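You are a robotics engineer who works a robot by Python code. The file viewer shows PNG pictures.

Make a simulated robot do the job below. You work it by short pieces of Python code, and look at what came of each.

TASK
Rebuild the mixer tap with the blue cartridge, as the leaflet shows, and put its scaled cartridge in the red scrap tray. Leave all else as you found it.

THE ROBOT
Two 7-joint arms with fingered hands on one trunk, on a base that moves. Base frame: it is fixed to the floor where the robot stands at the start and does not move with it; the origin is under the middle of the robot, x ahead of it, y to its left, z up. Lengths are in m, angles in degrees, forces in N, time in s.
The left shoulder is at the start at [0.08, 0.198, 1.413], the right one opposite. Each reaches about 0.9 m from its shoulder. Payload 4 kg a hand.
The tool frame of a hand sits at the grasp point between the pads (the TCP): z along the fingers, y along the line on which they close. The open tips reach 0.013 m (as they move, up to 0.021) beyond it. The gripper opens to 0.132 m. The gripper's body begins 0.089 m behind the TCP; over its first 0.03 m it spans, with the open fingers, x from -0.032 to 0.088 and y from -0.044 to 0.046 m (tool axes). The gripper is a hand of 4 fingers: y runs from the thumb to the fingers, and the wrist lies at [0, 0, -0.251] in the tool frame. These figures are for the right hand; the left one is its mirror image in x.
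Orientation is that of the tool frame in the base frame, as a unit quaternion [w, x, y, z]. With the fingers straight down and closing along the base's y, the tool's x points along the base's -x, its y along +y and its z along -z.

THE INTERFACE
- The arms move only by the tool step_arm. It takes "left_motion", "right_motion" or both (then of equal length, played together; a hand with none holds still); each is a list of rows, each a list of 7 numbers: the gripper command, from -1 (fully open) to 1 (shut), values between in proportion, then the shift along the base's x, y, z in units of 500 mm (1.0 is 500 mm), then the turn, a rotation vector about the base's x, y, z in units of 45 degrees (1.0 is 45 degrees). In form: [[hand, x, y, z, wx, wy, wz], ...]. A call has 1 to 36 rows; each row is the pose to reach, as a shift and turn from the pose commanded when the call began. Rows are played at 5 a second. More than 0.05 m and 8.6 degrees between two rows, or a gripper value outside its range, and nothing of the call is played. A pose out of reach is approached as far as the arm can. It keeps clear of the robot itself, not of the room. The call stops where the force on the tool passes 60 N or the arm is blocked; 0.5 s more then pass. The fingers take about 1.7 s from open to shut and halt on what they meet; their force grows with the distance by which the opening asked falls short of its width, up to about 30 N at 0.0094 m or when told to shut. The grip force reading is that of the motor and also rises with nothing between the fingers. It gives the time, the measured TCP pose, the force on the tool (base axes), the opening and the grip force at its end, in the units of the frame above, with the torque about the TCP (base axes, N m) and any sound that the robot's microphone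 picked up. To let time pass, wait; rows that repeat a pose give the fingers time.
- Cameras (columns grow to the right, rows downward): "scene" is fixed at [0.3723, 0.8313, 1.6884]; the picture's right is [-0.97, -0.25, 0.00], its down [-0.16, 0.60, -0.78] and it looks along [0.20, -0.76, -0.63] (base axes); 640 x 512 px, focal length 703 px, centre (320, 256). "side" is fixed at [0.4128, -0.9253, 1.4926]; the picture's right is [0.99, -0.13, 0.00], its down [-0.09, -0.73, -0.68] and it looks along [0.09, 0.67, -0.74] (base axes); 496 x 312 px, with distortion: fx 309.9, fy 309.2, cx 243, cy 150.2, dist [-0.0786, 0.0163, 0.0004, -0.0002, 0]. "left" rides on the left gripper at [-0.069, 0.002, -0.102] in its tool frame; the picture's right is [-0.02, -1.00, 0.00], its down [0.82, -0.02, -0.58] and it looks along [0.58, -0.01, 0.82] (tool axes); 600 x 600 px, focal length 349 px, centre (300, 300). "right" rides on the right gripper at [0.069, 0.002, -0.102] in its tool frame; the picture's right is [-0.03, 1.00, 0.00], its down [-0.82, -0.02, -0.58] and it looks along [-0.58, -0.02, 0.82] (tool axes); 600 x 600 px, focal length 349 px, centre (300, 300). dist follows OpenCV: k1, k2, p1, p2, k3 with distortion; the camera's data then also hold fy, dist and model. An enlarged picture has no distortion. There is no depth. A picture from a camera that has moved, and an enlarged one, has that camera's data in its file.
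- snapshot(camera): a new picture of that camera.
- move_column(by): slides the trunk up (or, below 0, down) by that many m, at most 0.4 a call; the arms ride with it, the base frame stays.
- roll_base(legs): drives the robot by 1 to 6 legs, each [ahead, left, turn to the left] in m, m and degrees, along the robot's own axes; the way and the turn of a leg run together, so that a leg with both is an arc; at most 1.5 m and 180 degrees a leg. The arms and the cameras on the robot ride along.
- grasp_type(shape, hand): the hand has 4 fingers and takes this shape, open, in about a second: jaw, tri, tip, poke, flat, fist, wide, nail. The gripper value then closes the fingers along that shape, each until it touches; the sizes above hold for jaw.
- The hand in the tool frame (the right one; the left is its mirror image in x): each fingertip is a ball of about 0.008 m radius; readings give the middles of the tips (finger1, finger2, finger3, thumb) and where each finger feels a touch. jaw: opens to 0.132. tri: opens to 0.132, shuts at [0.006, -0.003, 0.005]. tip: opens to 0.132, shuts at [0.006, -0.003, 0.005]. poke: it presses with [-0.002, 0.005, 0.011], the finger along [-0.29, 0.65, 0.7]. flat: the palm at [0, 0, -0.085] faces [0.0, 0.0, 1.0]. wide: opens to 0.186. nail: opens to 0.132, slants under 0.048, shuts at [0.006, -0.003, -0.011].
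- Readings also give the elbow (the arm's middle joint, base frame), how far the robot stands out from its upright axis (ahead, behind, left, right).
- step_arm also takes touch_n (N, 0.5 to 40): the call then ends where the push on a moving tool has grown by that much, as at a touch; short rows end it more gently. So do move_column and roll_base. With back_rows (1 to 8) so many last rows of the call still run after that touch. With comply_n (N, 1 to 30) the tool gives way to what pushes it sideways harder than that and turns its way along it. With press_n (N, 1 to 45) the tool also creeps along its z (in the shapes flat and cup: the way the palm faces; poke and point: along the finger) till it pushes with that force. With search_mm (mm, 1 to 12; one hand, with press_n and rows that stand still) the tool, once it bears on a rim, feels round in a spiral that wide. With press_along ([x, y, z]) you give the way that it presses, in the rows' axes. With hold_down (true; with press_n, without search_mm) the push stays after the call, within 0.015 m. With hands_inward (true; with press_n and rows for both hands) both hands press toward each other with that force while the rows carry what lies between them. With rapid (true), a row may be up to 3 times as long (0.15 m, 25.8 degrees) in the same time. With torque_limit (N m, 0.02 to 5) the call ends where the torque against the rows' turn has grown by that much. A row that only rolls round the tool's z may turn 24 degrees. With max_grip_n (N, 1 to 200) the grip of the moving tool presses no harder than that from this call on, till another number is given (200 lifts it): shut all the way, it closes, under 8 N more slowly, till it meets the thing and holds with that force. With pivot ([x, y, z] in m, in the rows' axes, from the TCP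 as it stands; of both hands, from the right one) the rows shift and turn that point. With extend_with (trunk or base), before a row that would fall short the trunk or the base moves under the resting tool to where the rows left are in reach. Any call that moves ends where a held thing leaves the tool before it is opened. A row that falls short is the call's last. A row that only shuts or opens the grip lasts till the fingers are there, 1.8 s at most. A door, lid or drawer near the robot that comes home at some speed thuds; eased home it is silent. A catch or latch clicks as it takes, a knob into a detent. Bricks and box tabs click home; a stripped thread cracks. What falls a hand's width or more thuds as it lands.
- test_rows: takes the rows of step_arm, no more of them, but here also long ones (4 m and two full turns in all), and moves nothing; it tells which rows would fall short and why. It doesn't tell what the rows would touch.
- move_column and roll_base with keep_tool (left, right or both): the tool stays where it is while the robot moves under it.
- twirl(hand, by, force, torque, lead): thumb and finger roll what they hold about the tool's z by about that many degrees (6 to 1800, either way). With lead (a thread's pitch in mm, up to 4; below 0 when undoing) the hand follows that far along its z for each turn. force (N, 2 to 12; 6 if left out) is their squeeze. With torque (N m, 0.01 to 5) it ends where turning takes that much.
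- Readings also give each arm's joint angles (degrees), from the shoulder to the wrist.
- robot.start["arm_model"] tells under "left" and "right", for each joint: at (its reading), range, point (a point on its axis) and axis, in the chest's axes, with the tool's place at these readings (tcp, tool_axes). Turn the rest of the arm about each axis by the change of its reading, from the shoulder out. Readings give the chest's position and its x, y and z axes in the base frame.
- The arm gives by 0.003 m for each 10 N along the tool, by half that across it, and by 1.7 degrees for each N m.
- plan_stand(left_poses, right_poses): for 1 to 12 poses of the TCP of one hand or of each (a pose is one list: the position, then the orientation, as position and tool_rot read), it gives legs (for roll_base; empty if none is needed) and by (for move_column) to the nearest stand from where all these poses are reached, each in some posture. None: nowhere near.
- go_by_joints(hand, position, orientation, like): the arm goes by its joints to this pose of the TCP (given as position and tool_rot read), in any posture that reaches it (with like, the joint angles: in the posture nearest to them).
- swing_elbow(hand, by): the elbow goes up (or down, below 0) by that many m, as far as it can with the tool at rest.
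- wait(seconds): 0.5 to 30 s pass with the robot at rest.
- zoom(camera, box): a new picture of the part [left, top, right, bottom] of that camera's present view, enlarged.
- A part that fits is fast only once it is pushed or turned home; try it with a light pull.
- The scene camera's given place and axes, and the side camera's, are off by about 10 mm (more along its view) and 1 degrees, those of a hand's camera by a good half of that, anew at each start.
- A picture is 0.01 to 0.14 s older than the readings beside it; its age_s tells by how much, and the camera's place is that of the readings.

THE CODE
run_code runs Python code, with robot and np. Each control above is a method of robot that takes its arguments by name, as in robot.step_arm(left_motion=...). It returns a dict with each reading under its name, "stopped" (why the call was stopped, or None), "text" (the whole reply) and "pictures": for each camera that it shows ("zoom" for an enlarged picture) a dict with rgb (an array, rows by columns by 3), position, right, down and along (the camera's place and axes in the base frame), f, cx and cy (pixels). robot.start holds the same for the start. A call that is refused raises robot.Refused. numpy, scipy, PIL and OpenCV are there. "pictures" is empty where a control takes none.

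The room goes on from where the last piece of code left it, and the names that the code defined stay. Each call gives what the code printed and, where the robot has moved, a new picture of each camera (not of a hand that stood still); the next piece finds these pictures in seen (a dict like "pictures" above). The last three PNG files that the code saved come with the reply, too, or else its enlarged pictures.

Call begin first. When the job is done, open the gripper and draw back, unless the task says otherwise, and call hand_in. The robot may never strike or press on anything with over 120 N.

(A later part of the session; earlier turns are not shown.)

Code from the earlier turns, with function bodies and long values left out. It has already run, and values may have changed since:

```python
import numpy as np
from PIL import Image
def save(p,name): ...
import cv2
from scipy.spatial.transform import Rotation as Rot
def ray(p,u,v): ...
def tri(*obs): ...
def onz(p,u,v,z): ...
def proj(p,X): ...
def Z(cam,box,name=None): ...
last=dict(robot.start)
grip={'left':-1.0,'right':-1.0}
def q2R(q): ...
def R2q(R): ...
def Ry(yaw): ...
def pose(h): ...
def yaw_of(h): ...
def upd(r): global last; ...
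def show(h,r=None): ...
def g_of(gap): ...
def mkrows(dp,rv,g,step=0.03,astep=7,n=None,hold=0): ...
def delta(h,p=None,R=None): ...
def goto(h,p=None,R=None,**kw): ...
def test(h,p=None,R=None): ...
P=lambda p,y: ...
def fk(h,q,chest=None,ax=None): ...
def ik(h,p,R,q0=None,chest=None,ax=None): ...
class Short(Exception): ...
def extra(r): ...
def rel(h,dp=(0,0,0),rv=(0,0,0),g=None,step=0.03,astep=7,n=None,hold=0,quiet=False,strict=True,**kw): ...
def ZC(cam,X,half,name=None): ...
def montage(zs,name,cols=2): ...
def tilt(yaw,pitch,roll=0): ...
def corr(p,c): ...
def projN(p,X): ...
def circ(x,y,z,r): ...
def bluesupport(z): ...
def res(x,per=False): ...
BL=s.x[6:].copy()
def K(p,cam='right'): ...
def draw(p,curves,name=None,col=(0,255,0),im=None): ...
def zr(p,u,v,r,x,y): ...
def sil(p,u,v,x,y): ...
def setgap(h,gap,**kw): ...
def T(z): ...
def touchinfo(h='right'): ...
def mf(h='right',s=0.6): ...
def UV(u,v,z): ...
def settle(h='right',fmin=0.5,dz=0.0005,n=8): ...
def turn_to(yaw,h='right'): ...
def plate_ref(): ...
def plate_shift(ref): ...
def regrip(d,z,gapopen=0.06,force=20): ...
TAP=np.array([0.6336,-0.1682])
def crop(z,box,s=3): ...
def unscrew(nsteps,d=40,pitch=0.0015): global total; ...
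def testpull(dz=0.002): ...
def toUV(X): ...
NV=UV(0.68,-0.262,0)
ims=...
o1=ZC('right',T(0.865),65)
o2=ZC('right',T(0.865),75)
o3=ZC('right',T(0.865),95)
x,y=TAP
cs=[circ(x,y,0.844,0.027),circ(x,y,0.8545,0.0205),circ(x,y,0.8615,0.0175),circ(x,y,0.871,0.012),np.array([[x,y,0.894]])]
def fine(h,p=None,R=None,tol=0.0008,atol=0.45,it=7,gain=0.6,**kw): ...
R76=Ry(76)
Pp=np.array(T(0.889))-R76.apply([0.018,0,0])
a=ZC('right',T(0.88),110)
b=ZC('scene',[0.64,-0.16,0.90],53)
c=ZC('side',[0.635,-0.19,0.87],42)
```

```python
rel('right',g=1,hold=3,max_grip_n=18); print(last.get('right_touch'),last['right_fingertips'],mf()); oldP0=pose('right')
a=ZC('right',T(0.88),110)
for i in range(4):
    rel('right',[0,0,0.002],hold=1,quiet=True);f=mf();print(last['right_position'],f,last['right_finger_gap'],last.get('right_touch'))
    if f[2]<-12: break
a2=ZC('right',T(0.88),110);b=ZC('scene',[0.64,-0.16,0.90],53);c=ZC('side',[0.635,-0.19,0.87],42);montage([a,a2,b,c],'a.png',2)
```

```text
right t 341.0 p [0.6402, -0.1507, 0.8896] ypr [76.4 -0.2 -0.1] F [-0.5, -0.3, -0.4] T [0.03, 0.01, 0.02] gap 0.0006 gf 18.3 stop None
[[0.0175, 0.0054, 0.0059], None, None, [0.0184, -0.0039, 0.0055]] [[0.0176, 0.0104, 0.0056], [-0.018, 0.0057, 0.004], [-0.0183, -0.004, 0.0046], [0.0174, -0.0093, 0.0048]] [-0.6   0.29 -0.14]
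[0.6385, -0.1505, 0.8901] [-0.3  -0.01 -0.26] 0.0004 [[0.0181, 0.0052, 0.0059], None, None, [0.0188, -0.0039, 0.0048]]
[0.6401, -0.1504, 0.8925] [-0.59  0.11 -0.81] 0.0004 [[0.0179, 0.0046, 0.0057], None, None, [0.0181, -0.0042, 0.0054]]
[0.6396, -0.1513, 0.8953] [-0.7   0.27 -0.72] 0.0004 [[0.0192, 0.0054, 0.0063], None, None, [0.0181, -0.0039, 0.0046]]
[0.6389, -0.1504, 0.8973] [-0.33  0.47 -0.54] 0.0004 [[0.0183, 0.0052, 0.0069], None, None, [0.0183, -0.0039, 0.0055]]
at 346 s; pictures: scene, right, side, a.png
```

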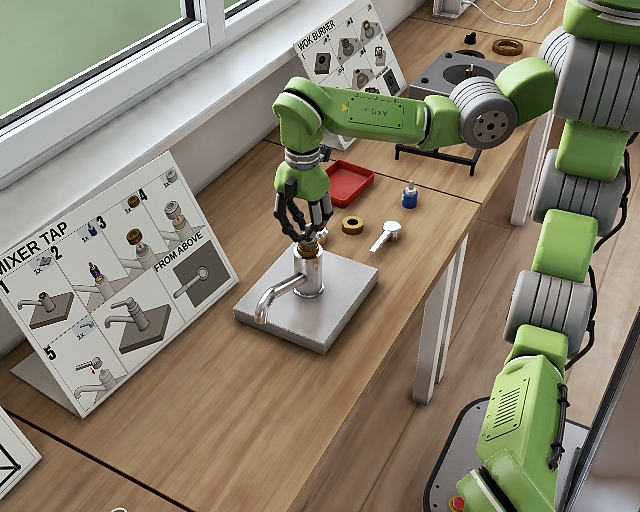

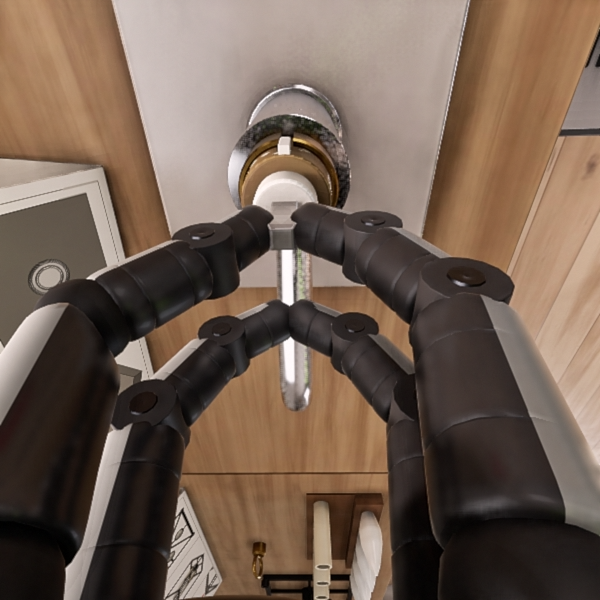

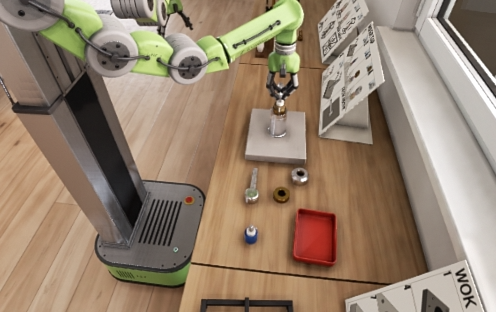

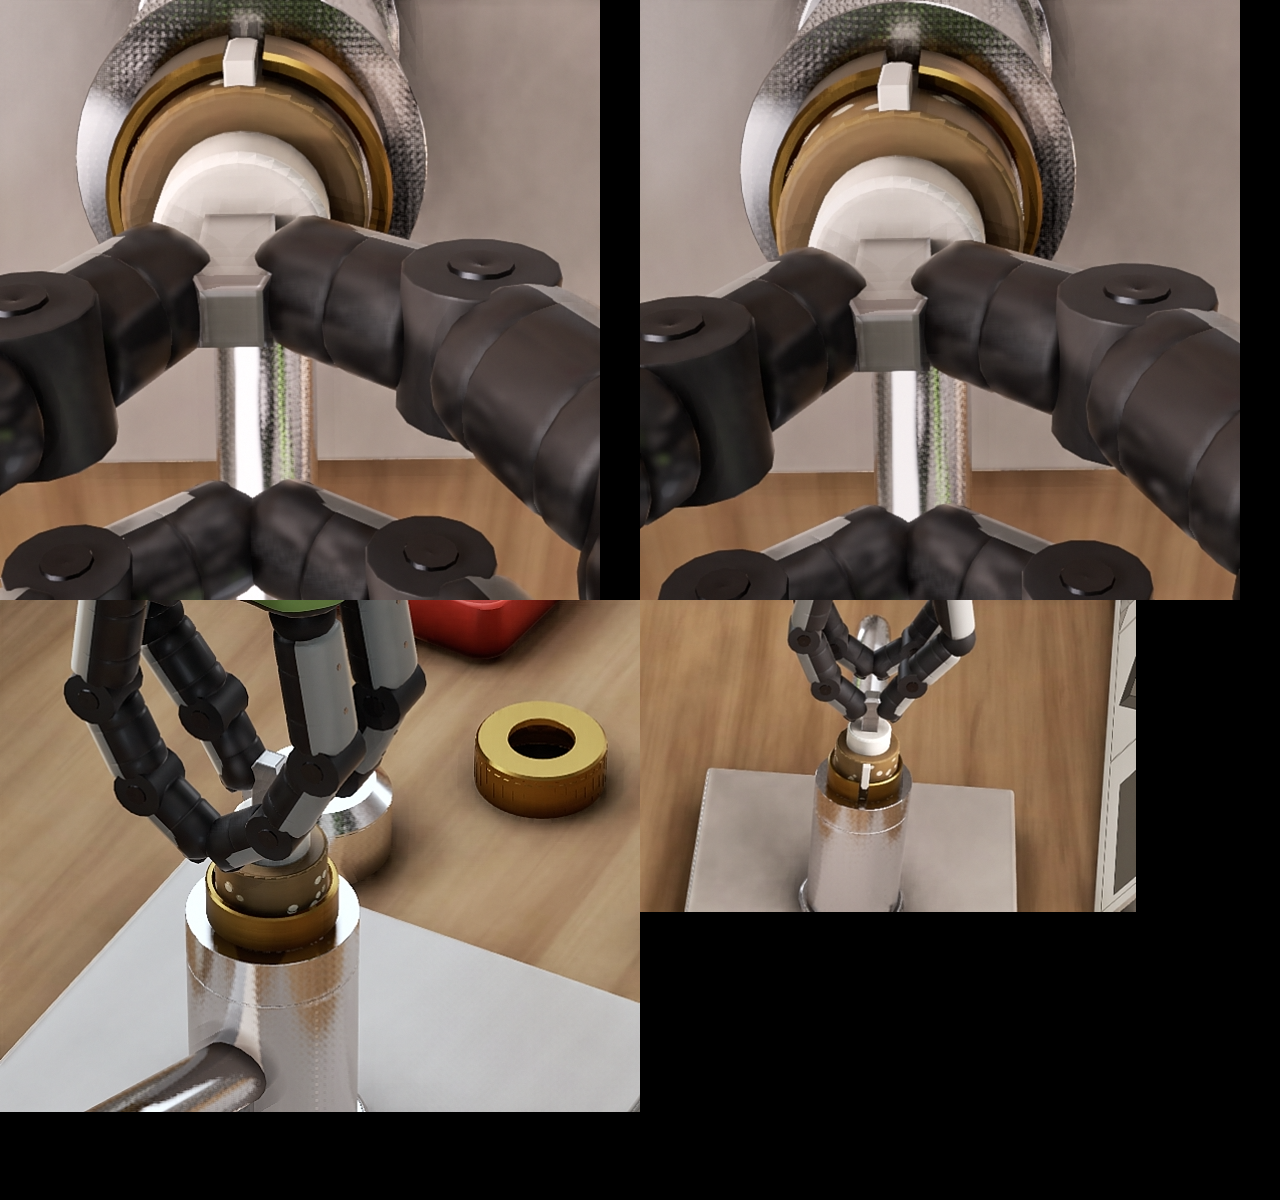

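```python
for i in range(3):
    rel('right',[0,0,0.008],step=0.002,quiet=True);print(mf(),last['right_position'],last.get('right_touch'))
rel('right',[0,0,0.03],step=0.006)
emptyS=ZC('scene',[0.64,-0.16,0.88],53);emptyD=ZC('side',[0.635,-0.19,0.85],42)
TR=UV(0.768,-0.392,0)-R76.apply([0.018,0,0])
test('right',[TR[0],TR[1],0.77],R76)
goto('right',[TR[0],TR[1],0.93],step=0.018)
fine('right',[TR[0],TR[1],0.82],R76,step=0.015,tol=0.002)
montage([crop(emptyS,[170,110,380,330]),crop(emptyD,[165,65,290,195],5)],'a.png',2)
```

```text
[-0.22 -0.14 -0.76] [0.6379, -0.1517, 0.905] [[0.0185, 0.0043, 0.0063], None, None, [0.0175, -0.0039, 0.0047]]
[ 0.52 -0.18 -0.34] [0.6368, -0.1517, 0.9138] [[0.0186, 0.0054, 0.0063], None, None, [0.0177, -0.0041, 0.0044]]
[ 0.07 -0.21 -0.39] [0.6385, -0.1513, 0.9214] [[0.0181, 0.0048, 0.0053], None, None, [0.0188, -0.004, 0.0038]]
right t 352.7 p [0.6387, -0.1517, 0.9515] ypr [76.4 -0.1 -0.4] F [-0.5, 0.5, -0.5] T [-0.02, 0.02, 0.0] gap 0.0004 gf 17.9 stop None
every row is in reach
right fingertips at the last pose, as now bent (base frame): [[0.64, -0.563, 0.763], [0.653, -0.529, 0.765], [0.663, -0.532, 0.765], [0.659, -0.568, 0.764]]
right t 357.8 p [0.6552, -0.5494, 0.9299] ypr [76.4 -0.2 -0.1] F [-0.2, 0.2, -0.3] T [0.02, 0.0, 0.01] gap 0.0004 gf 18.1 stop None
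right t 359.7 p [0.654, -0.5477, 0.82] ypr [75.9  0.   0. ] F [0.2, 0.0, -0.4] T [0.01, 0.06, -0.04] gap 0.0004 gf 18.0 stop None
at 360 s; pictures: scene, right, side, a.png
```

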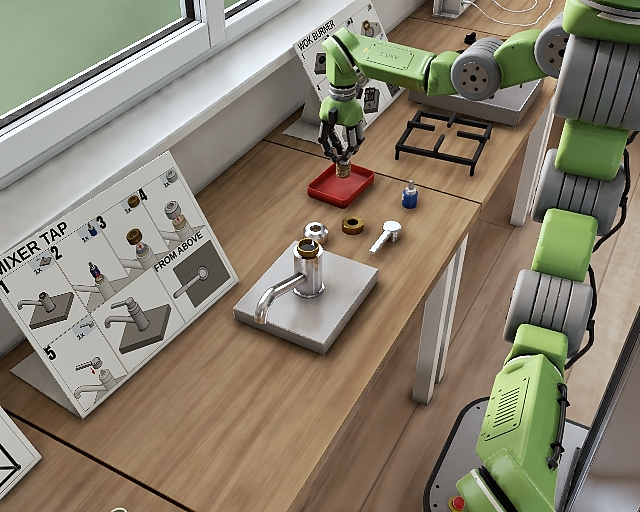

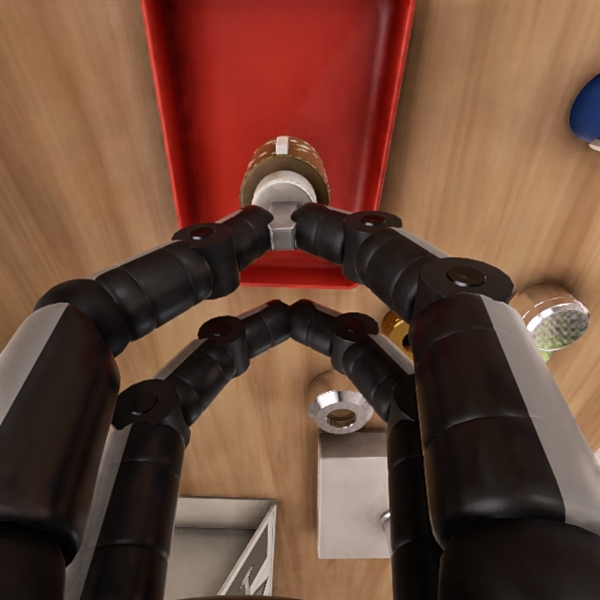

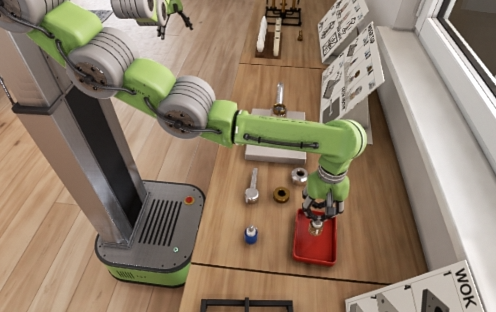

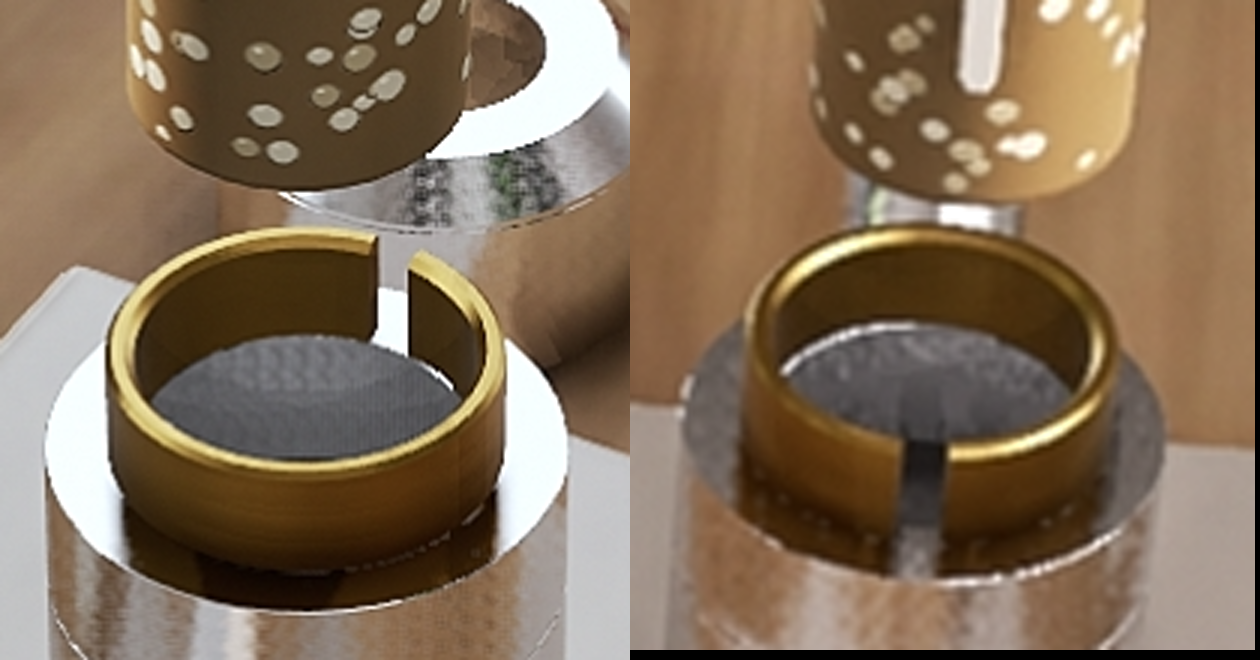

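```python
goto('right',[TR[0],TR[1],0.79],step=0.01)
r=rel('right',[0,0,-0.024],step=0.001,touch_n=2.2)
ok=settle(fmin=0.3)
if ok:
    rel('right',g=g_of(0.018),hold=2); rel('right',g=g_of(0.05),hold=2)
    rel('right',[0,0,0.05],step=0.012)
    a=ZC('scene',[TR[0]+0.01,TR[1],0.76],64);c=ZC('side',[TR[0],TR[1]-0.02,0.74],50);montage([a,c],'a.png')
```

```text
right t 360.9 p [0.6545, -0.5502, 0.7905] ypr [75.9 -0.  -0.2] F [-0.6, -0.7, -1.4] T [0.06, 0.01, 0.02] gap 0.0004 gf 18.2 stop None
right t 363.8 p [0.6552, -0.5479, 0.7813] ypr [75.9 -0.  -0.2] F [0.7, -0.2, 2.8] T [-0.04, 0.01, 0.02] gap 0.0004 gf 17.3 stop stopped in row 12 (right hand): the force on the tool changed by as much as was asked; the commanded pose now lies on the row's line, as far along as the tool got
  z 0.7814 [0.55 0.27 1.65]
right t 365.9 p [0.6546, -0.5499, 0.7806] ypr [75.9 -0.  -0.2] F [0.2, 0.9, 0.0] T [0.0, 0.0, 0.01] gap 0.018 gf 0.1 stop None
right t 367.1 p [0.6546, -0.5499, 0.7807] ypr [75.9 -0.  -0.2] F [-0.4, -0.6, 0.6] T [0.02, 0.0, -0.06] gap 0.0497 gf 0.1 stop None
right t 368.6 p [0.6552, -0.5499, 0.8321] ypr [75.9 -0.  -0.2] F [0.0, 0.4, 0.0] T [0.0, -0.01, 0.01] gap 0.0497 gf 0.1 stop None
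at 369 s; pictures: scene, right, side, a.png
```

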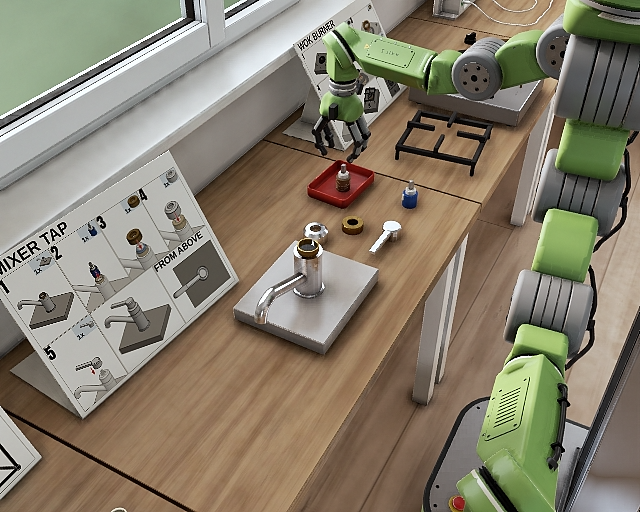

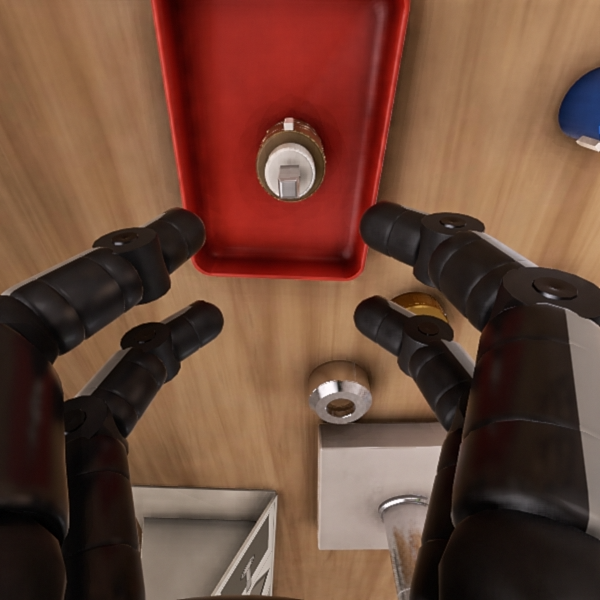

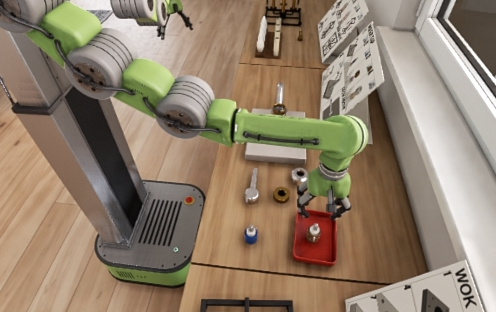

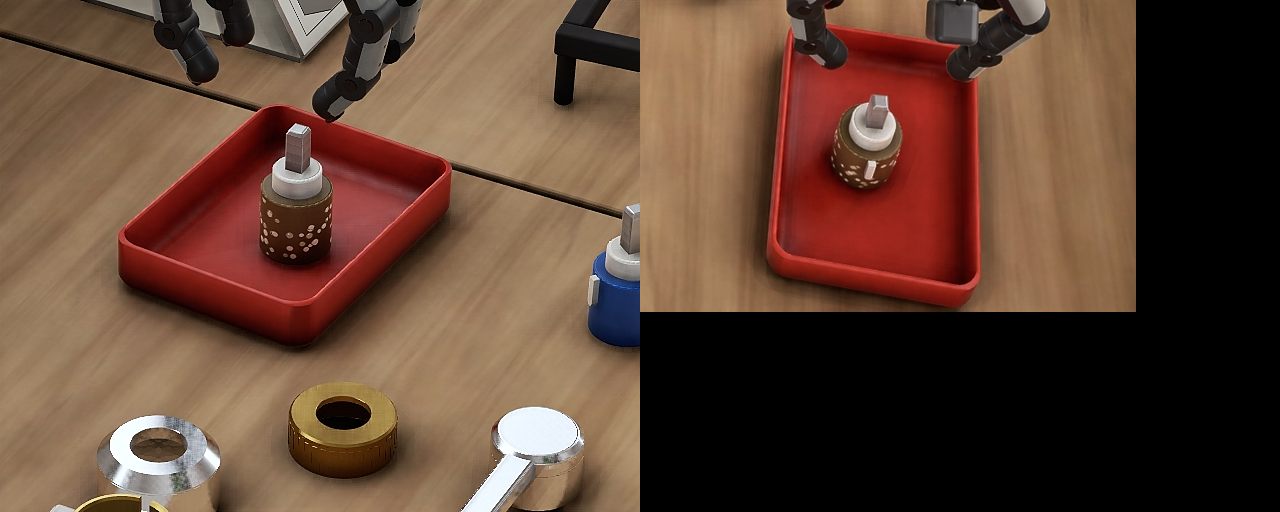

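```python
goto('right',[0.56,-0.545,0.85])
rel('right',rv=[0,0,-110],astep=12)
yb=-141.4;Rb=Ry(yb)
Pb=np.array([BL[0],BL[1],0.81])-Rb.apply([0.018,0,0])
goto('right',[Pb[0],Pb[1],0.84],Rb)
fine('right',Pb,Rb,step=0.015);print(last['right_joint angles'])
bb=ZC('right',[BL[0],BL[1],0.76],75)
x,y=BL[:2]
def sq(x,y,z,h,ang):
    a=np.radians(ang+45+np.arange(4)*90);return np.c_[x+h*2**.5*np.cos(a),y+h*2**.5*np.sin(a),np.full(4,z)]
def lug(x,y,z,ang,r0=0.0175,r1=0.0212,w=0.002):
    a=np.radians(ang);e=np.array([np.cos(a),np.sin(a),0]);n=np.array([-e[1],e[0],0]);c=np.array([x,y,z])
    return np.array([c+e*r0+n*w,c+e*r1+n*w,c+e*r1-n*w,c+e*r0-n*w])
montage([bb,draw(K(bb),[circ(x,y,0.748,0.0175),circ(x,y,0.758,0.012),sq(x,y,0.758,0.0045,38.6),lug(x,y,0.746,38.6)])],'a.png')
```

```text
right t 369.8 p [0.5598, -0.5451, 0.8509] ypr [75.8 -0.1 -0.4] F [0.4, 0.2, -0.3] T [0.03, 0.02, 0.0] gap 0.0497 gf 0.1 stop None
right t 372.4 p [0.5596, -0.5433, 0.8475] ypr [-34.3   0.   -0.3] F [0.6, 0.3, 1.0] T [-0.01, -0.02, 0.0] gap 0.0497 gf 0.2 stop None
right t 376.2 p [0.4697, -0.5548, 0.8407] ypr [-141.1   -0.2    0.4] F [-0.6, 0.1, -0.7] T [-0.01, -0.01, -0.01] gap 0.0497 gf 0.0 stop None
right t 378.6 p [0.4704, -0.5546, 0.8102] ypr [-141.5   -0.    -0.3] F [0.6, -0.4, -0.4] T [0.0, 0.0, 0.0] gap 0.0497 gf 0.1 stop None
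[13.6, 6.2, 6.8, 94.7, 127.6, 138.1, 151.3]
at 379 s; pictures: scene, right, side, a.png
```

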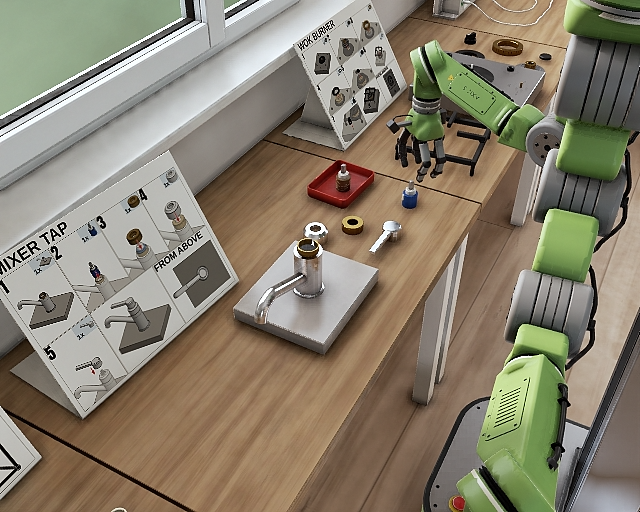

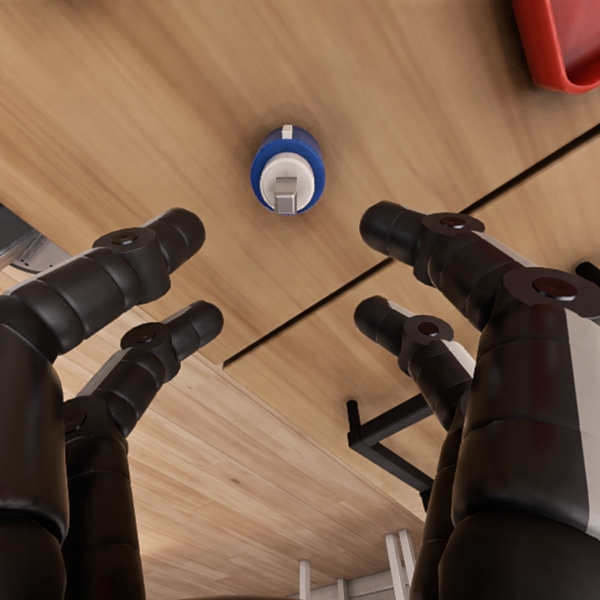

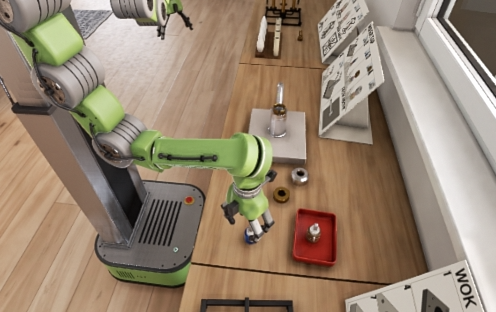

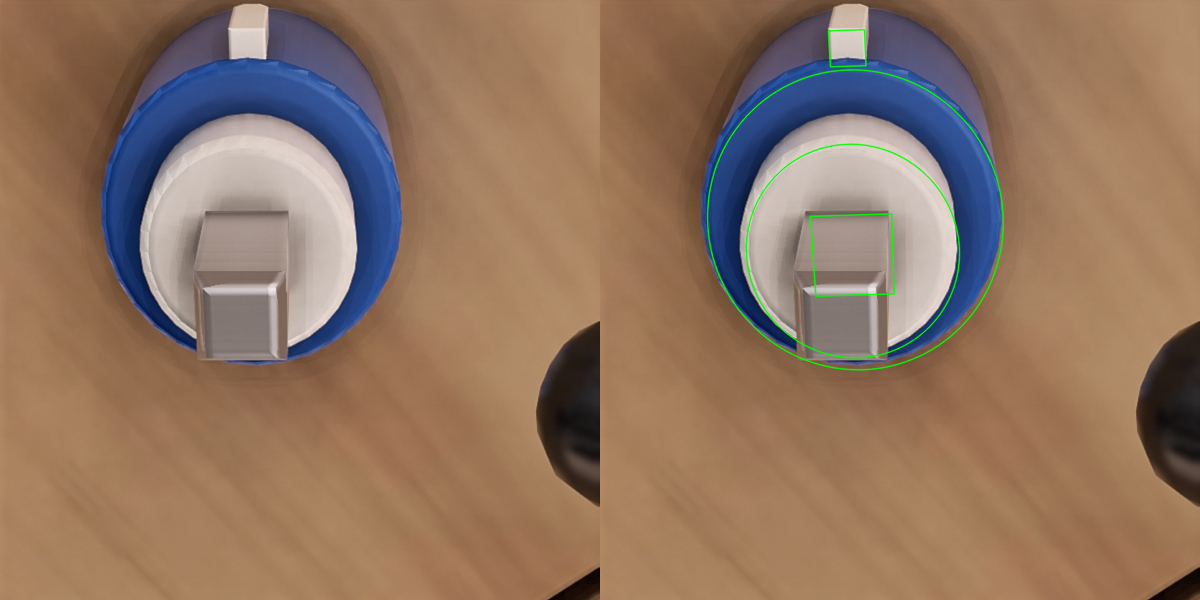

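```python
kb=K(bb);e=onz(kb,288,212,0.758)-onz(kb,206,212,0.758);print('edge',np.degrees(np.arctan2(e[1],e[0]))+90)
cen=onz(kb,248,245,0.758);lg=onz(kb,248,42,0.746);print(cen,np.degrees(np.arctan2(*(lg-cen)[1::-1])))
ko=K(o2);e=onz(ko,290,250,0.8715)-onz(ko,212,251,0.8715);print('old edge',np.degrees(np.arctan2(e[1],e[0]))+90)
ko=K(o3);e=onz(ko,297,264,0.8715)-onz(ko,215,267,0.8715);print('old edge',np.degrees(np.arctan2(e[1],e[0]))+90)
yb=-142.8;Rb=Ry(yb)
Pb=np.array([BL[0]+0.0002,BL[1]-0.0001,0.7758])-Rb.apply([0.018,0,0])
fine('right',Pb,Rb,step=0.012)
setgap('right',0.022)
P0,R0=pose('right')
a2=ZC('right',P0+R0.apply([0.018,0,0.0096]),110);montage([a,a2],'a.png')
```

```text
edge 36.81234665112524
[ 0.4854 -0.5422  0.758 ] 36.74073973650387
old edge 255.2803709158499
old edge 256.48886935371377
right t 382.5 p [0.4705, -0.5547, 0.7763] ypr [-142.8   -0.2    0.2] F [0.9, -0.6, 1.3] T [0.0, -0.01, 0.02] gap 0.0497 gf 0.0 stop None
right t 383.9 p [0.4705, -0.5547, 0.7763] ypr [-142.8   -0.2    0.2] F [0.4, -0.2, 0.1] T [-0.03, -0.03, 0.02] gap 0.0219 gf 0.0 stop None
at 384 s; pictures: scene, right, side, a.png
```

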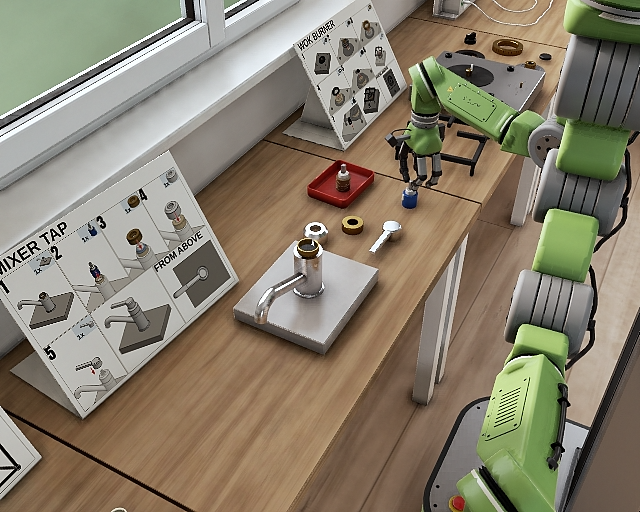

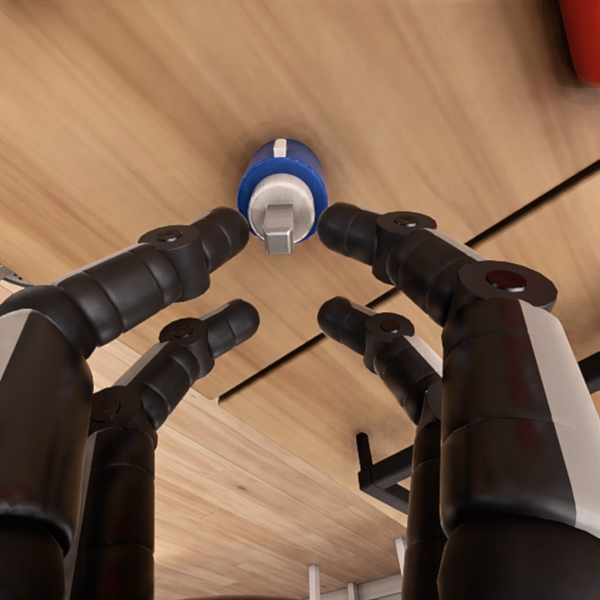

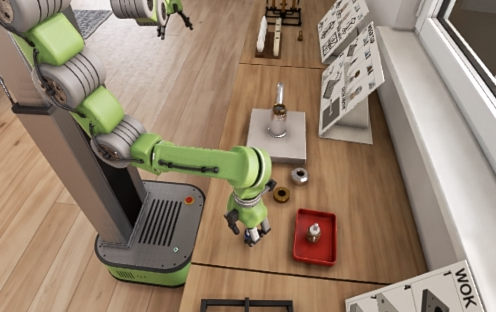

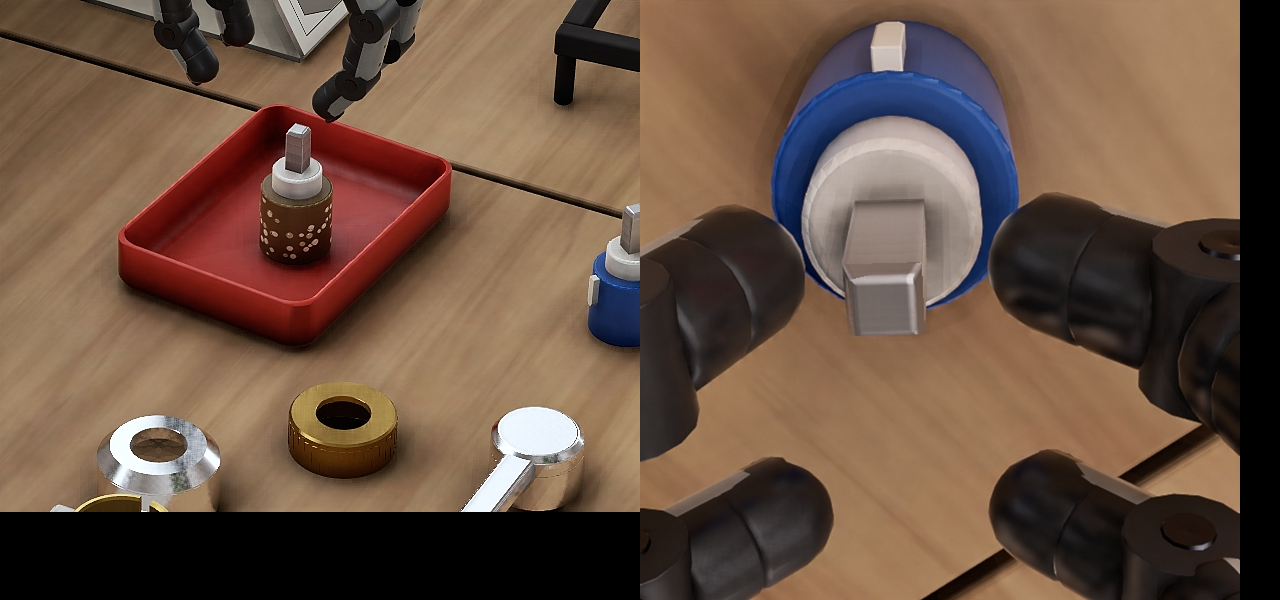

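```python
rel('right',R0.apply([-0.001,-0.0011,0]),hold=1)
P0,R0=pose('right');a1=ZC('right',P0+R0.apply([0.018,0,0.0096]),110)
rel('right',g=1,hold=3,max_grip_n=18); print(last.get('right_touch'),mf())
rel('right',[0,0,0.02],step=0.004);rel('right',[0,0,0.04],step=0.01)
P0,R0=pose('right');a2=ZC('right',P0+R0.apply([0.018,0,0.0096]),110);print(last.get('right_touch'),mf())
b=ZC('scene',P0+[0.02,0.02,-0.01],53)
montage([a1,a2,b],'a.png',3)
```

```text
right t 384.7 p [0.4696, -0.5537, 0.7762] ypr [-142.8   -0.2    0.2] F [-0.2, 0.1, 1.0] T [0.01, -0.02, 0.01] gap 0.0221 gf 0.1 stop None
right t 386.3 p [0.4695, -0.5537, 0.7761] ypr [-142.8   -0.2    0.2] F [-0.3, 0.3, -0.3] T [0.0, 0.0, -0.03] gap 0.0021 gf 18.2 stop None
[[0.0182, 0.0042, 0.0061], None, None, [0.0181, -0.0049, 0.0049]] [-0.34  0.24 -0.1 ]
right t 388.3 p [0.4686, -0.5529, 0.7965] ypr [-142.8   -0.2    0.2] F [-0.4, 0.2, -0.5] T [-0.03, 0.0, 0.04] gap 0.0018 gf 17.2 stop None
right t 389.6 p [0.4697, -0.5547, 0.8374] ypr [-142.8   -0.2    0.2] F [-0.1, -0.5, -0.1] T [-0.03, -0.01, -0.01] gap 0.0018 gf 18.5 stop None
[[0.0178, 0.0046, 0.0058], None, None, [0.0179, -0.0055, 0.0054]] [-0.09 -0.53 -0.59]
at 390 s; pictures: scene, right, side, a.png
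```

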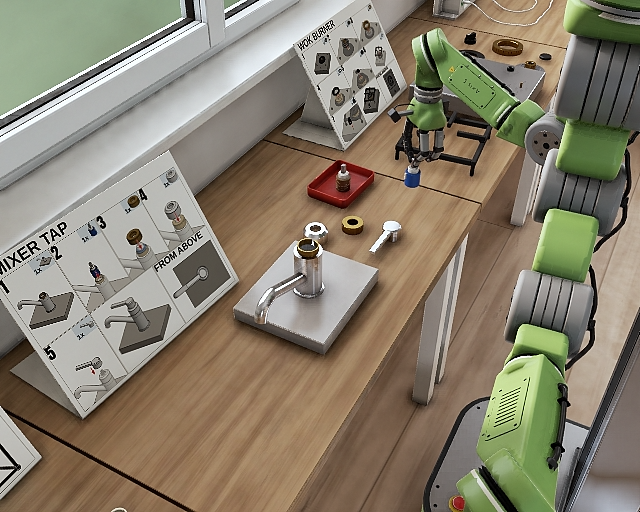

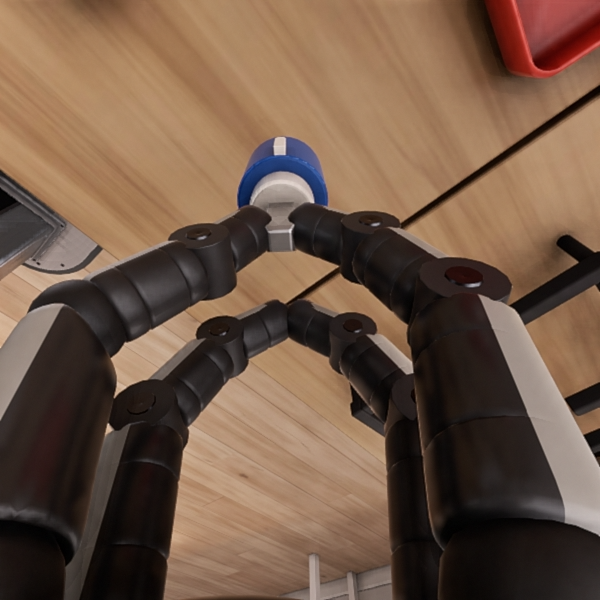

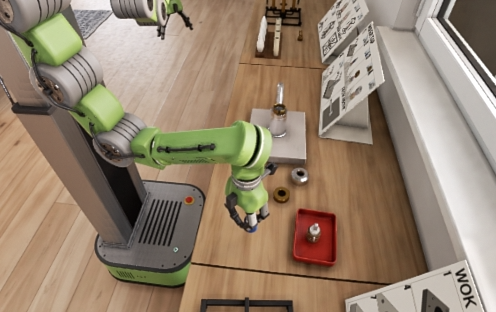

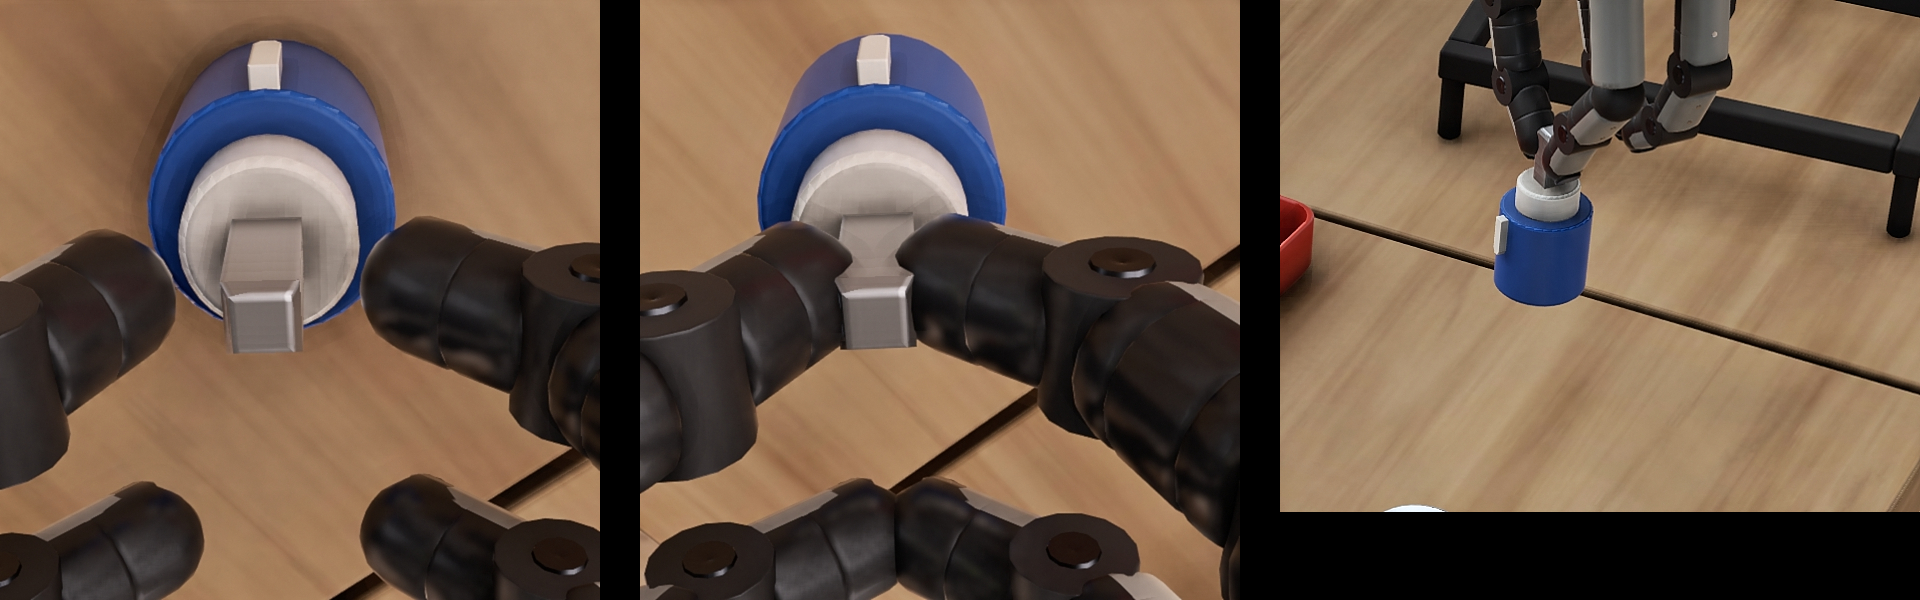

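```python
goto('right',[0.53,-0.48,0.90],step=0.015)
rel('right',rv=[0,0,110],astep=8);rel('right',rv=[0,0,109],astep=8)
goto('right',[0.60,-0.30,0.945],step=0.015)
Pi=np.array(T(0.945))-R76.apply([0.018,0,0])
goto('right',Pi,Ry(76),step=0.015)
Pi[2]=0.922
fine('right',Pi,Ry(76),step=0.006)
def views():
    P0,R0=pose('right')
    a=ZC('right',T(0.865),75);b=ZC('scene',[0.64,-0.16,0.88],53);c=ZC('side',[0.635,-0.19,0.85],42)
    montage([a,crop(b,[170,90,380,310]),crop(c,[165,55,290,185],5)],'a.png',3);return a,b,c
va,vb,vc=views()
```

```text
right t 392.2 p [0.5294, -0.4788, 0.8981] ypr [-142.8   -0.3    0. ] F [-0.8, 0.1, -0.5] T [0.03, -0.01, 0.05] gap 0.0021 gf 17.3 stop None
right t 395.3 p [0.529, -0.4791, 0.8991] ypr [-32.6  -0.2  -0.2] F [0.7, -0.9, -0.1] T [-0.01, -0.02, -0.02] gap 0.0021 gf 18.2 stop None
right t 398.6 p [0.5307, -0.4805, 0.8991] ypr [76.4 -0.1 -0.1] F [-0.4, -0.3, -0.2] T [-0.04, 0.02, -0.02] gap 0.0021 gf 18.2 stop None
right t 401.7 p [0.5996, -0.2995, 0.9455] ypr [76.4  0.1  0.1] F [0.6, 0.7, -0.4] T [0.0, 0.0, -0.01] gap 0.0021 gf 18.7 stop None
right t 404.4 p [0.6384, -0.1492, 0.9441] ypr [76.4  0.1  0.1] F [0.4, 0.1, -0.9] T [0.03, 0.04, 0.01] gap 0.0021 gf 17.8 stop None
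right t 406.2 p [0.638, -0.1504, 0.9225] ypr [75.9  0.1  0.1] F [0.1, 0.2, -0.4] T [0.01, -0.01, -0.01] gap 0.0021 gf 17.7 stop None
at 406 s; pictures: scene, right, side, a.png
```

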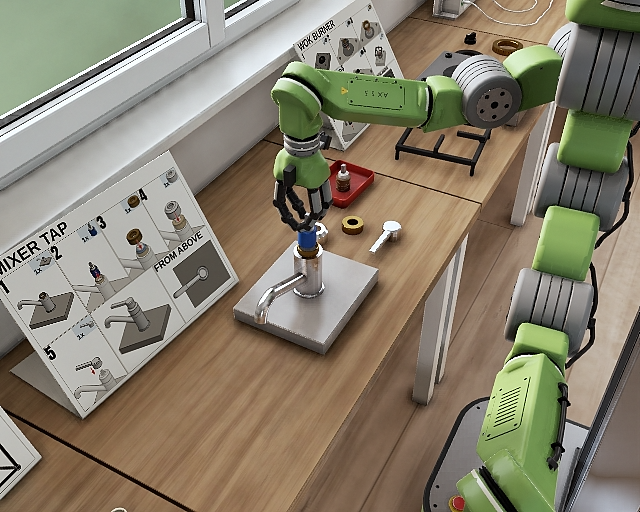

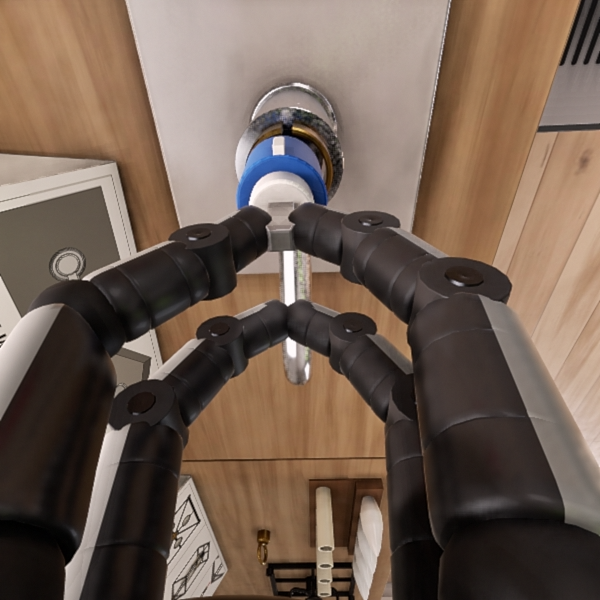

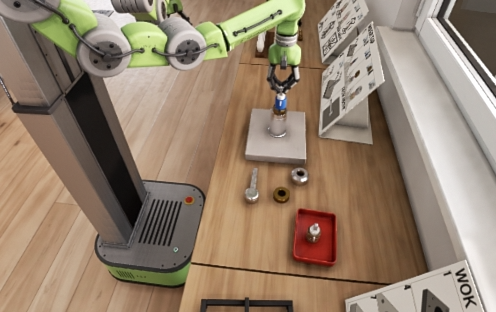

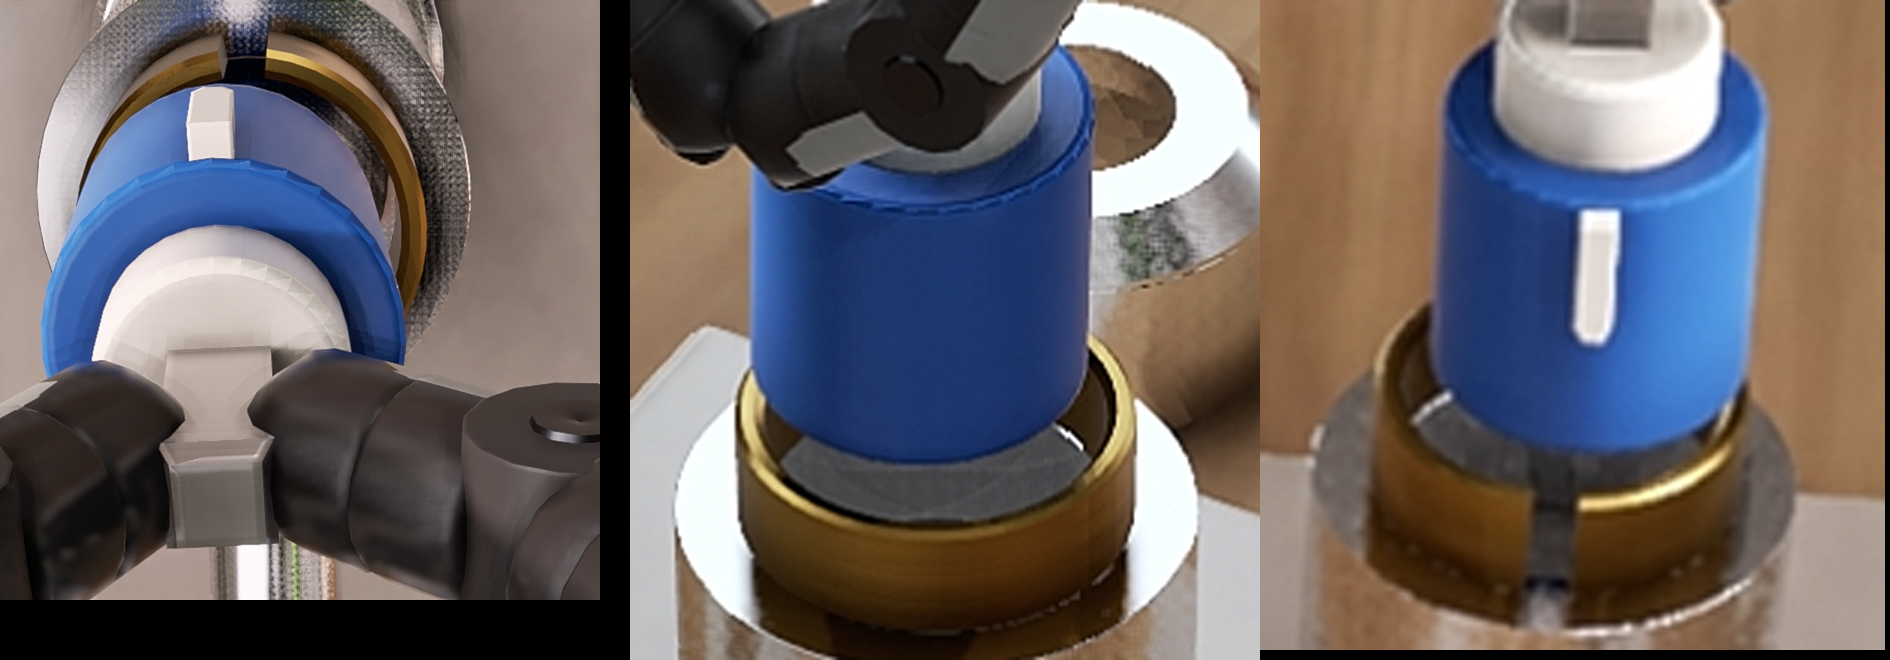

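```python
def reg(p,X,uv):
    # turn a camera a little so that X lands on pixel uv
    o,d=ray(p,*uv);e=np.array(X)-o;e/=np.linalg.norm(e)
    ax=np.cross(d,e);Rr=Rot.from_rotvec(ax/np.linalg.norm(ax)*np.arcsin(np.linalg.norm(ax)))
    return Rr
def app(p,Rr):
    q=dict(p)
    for k in('right','down','along'): q[k]=Rr.apply(np.array(p[k],float))
    return q
ZN=0.856;RN=0.021
RS=reg(emptyS,T(ZN),(170+306/3,110+354/3));RD=reg(emptyD,T(ZN),(165+301/5,65+343/5))
def big(z,box,s):
    q=dict(z);q['rgb']=crop(z,box,s);q['f']=z['f']*s;q['cx']=(z['cx']-box[0])*s;q['cy']=(z['cy']-box[1])*s
    if 'fy' in q: q['fy']=z['fy']*s
    return q
x,y=TAP
cs=[circ(x,y,ZN,RN),circ(x,y,ZN,0.0183),circ(x,y,0.8445,0.0275)]
montage([draw(big(app(emptyS,RS),[170,110,380,330],3),cs),draw(big(app(emptyD,RD),[165,65,290,195],5),cs),draw(K(va),cs)],'a.png',3)
def bluesup2(z):
    im=z['rgb'].astype(float);m=((im[...,2]-im[...,0])>12)&(im[...,2]>im[...,1]+6)
    strong=(im[...,2]-im[...,0])>45
    strong=cv2.morphologyEx(strong.astype(np.uint8),cv2.MORPH_OPEN,np.ones((5,5)))
    n,lab,st,_=cv2.connectedComponentsWithStats(strong);k=1+st[1:,4].argmax();strong=(lab==k).astype(np.uint8)
    m=m&cv2.dilate(strong,np.ones((7,7))).astype(bool)
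    return m
Image.fromarray(np.hstack([cv2.resize((bluesup2(z)*255).astype(np.uint8),(500,400)) for z in (va,vb,vc)])).save('b.png')
```

```text
at 406 s; pictures: a.png, b.png
```

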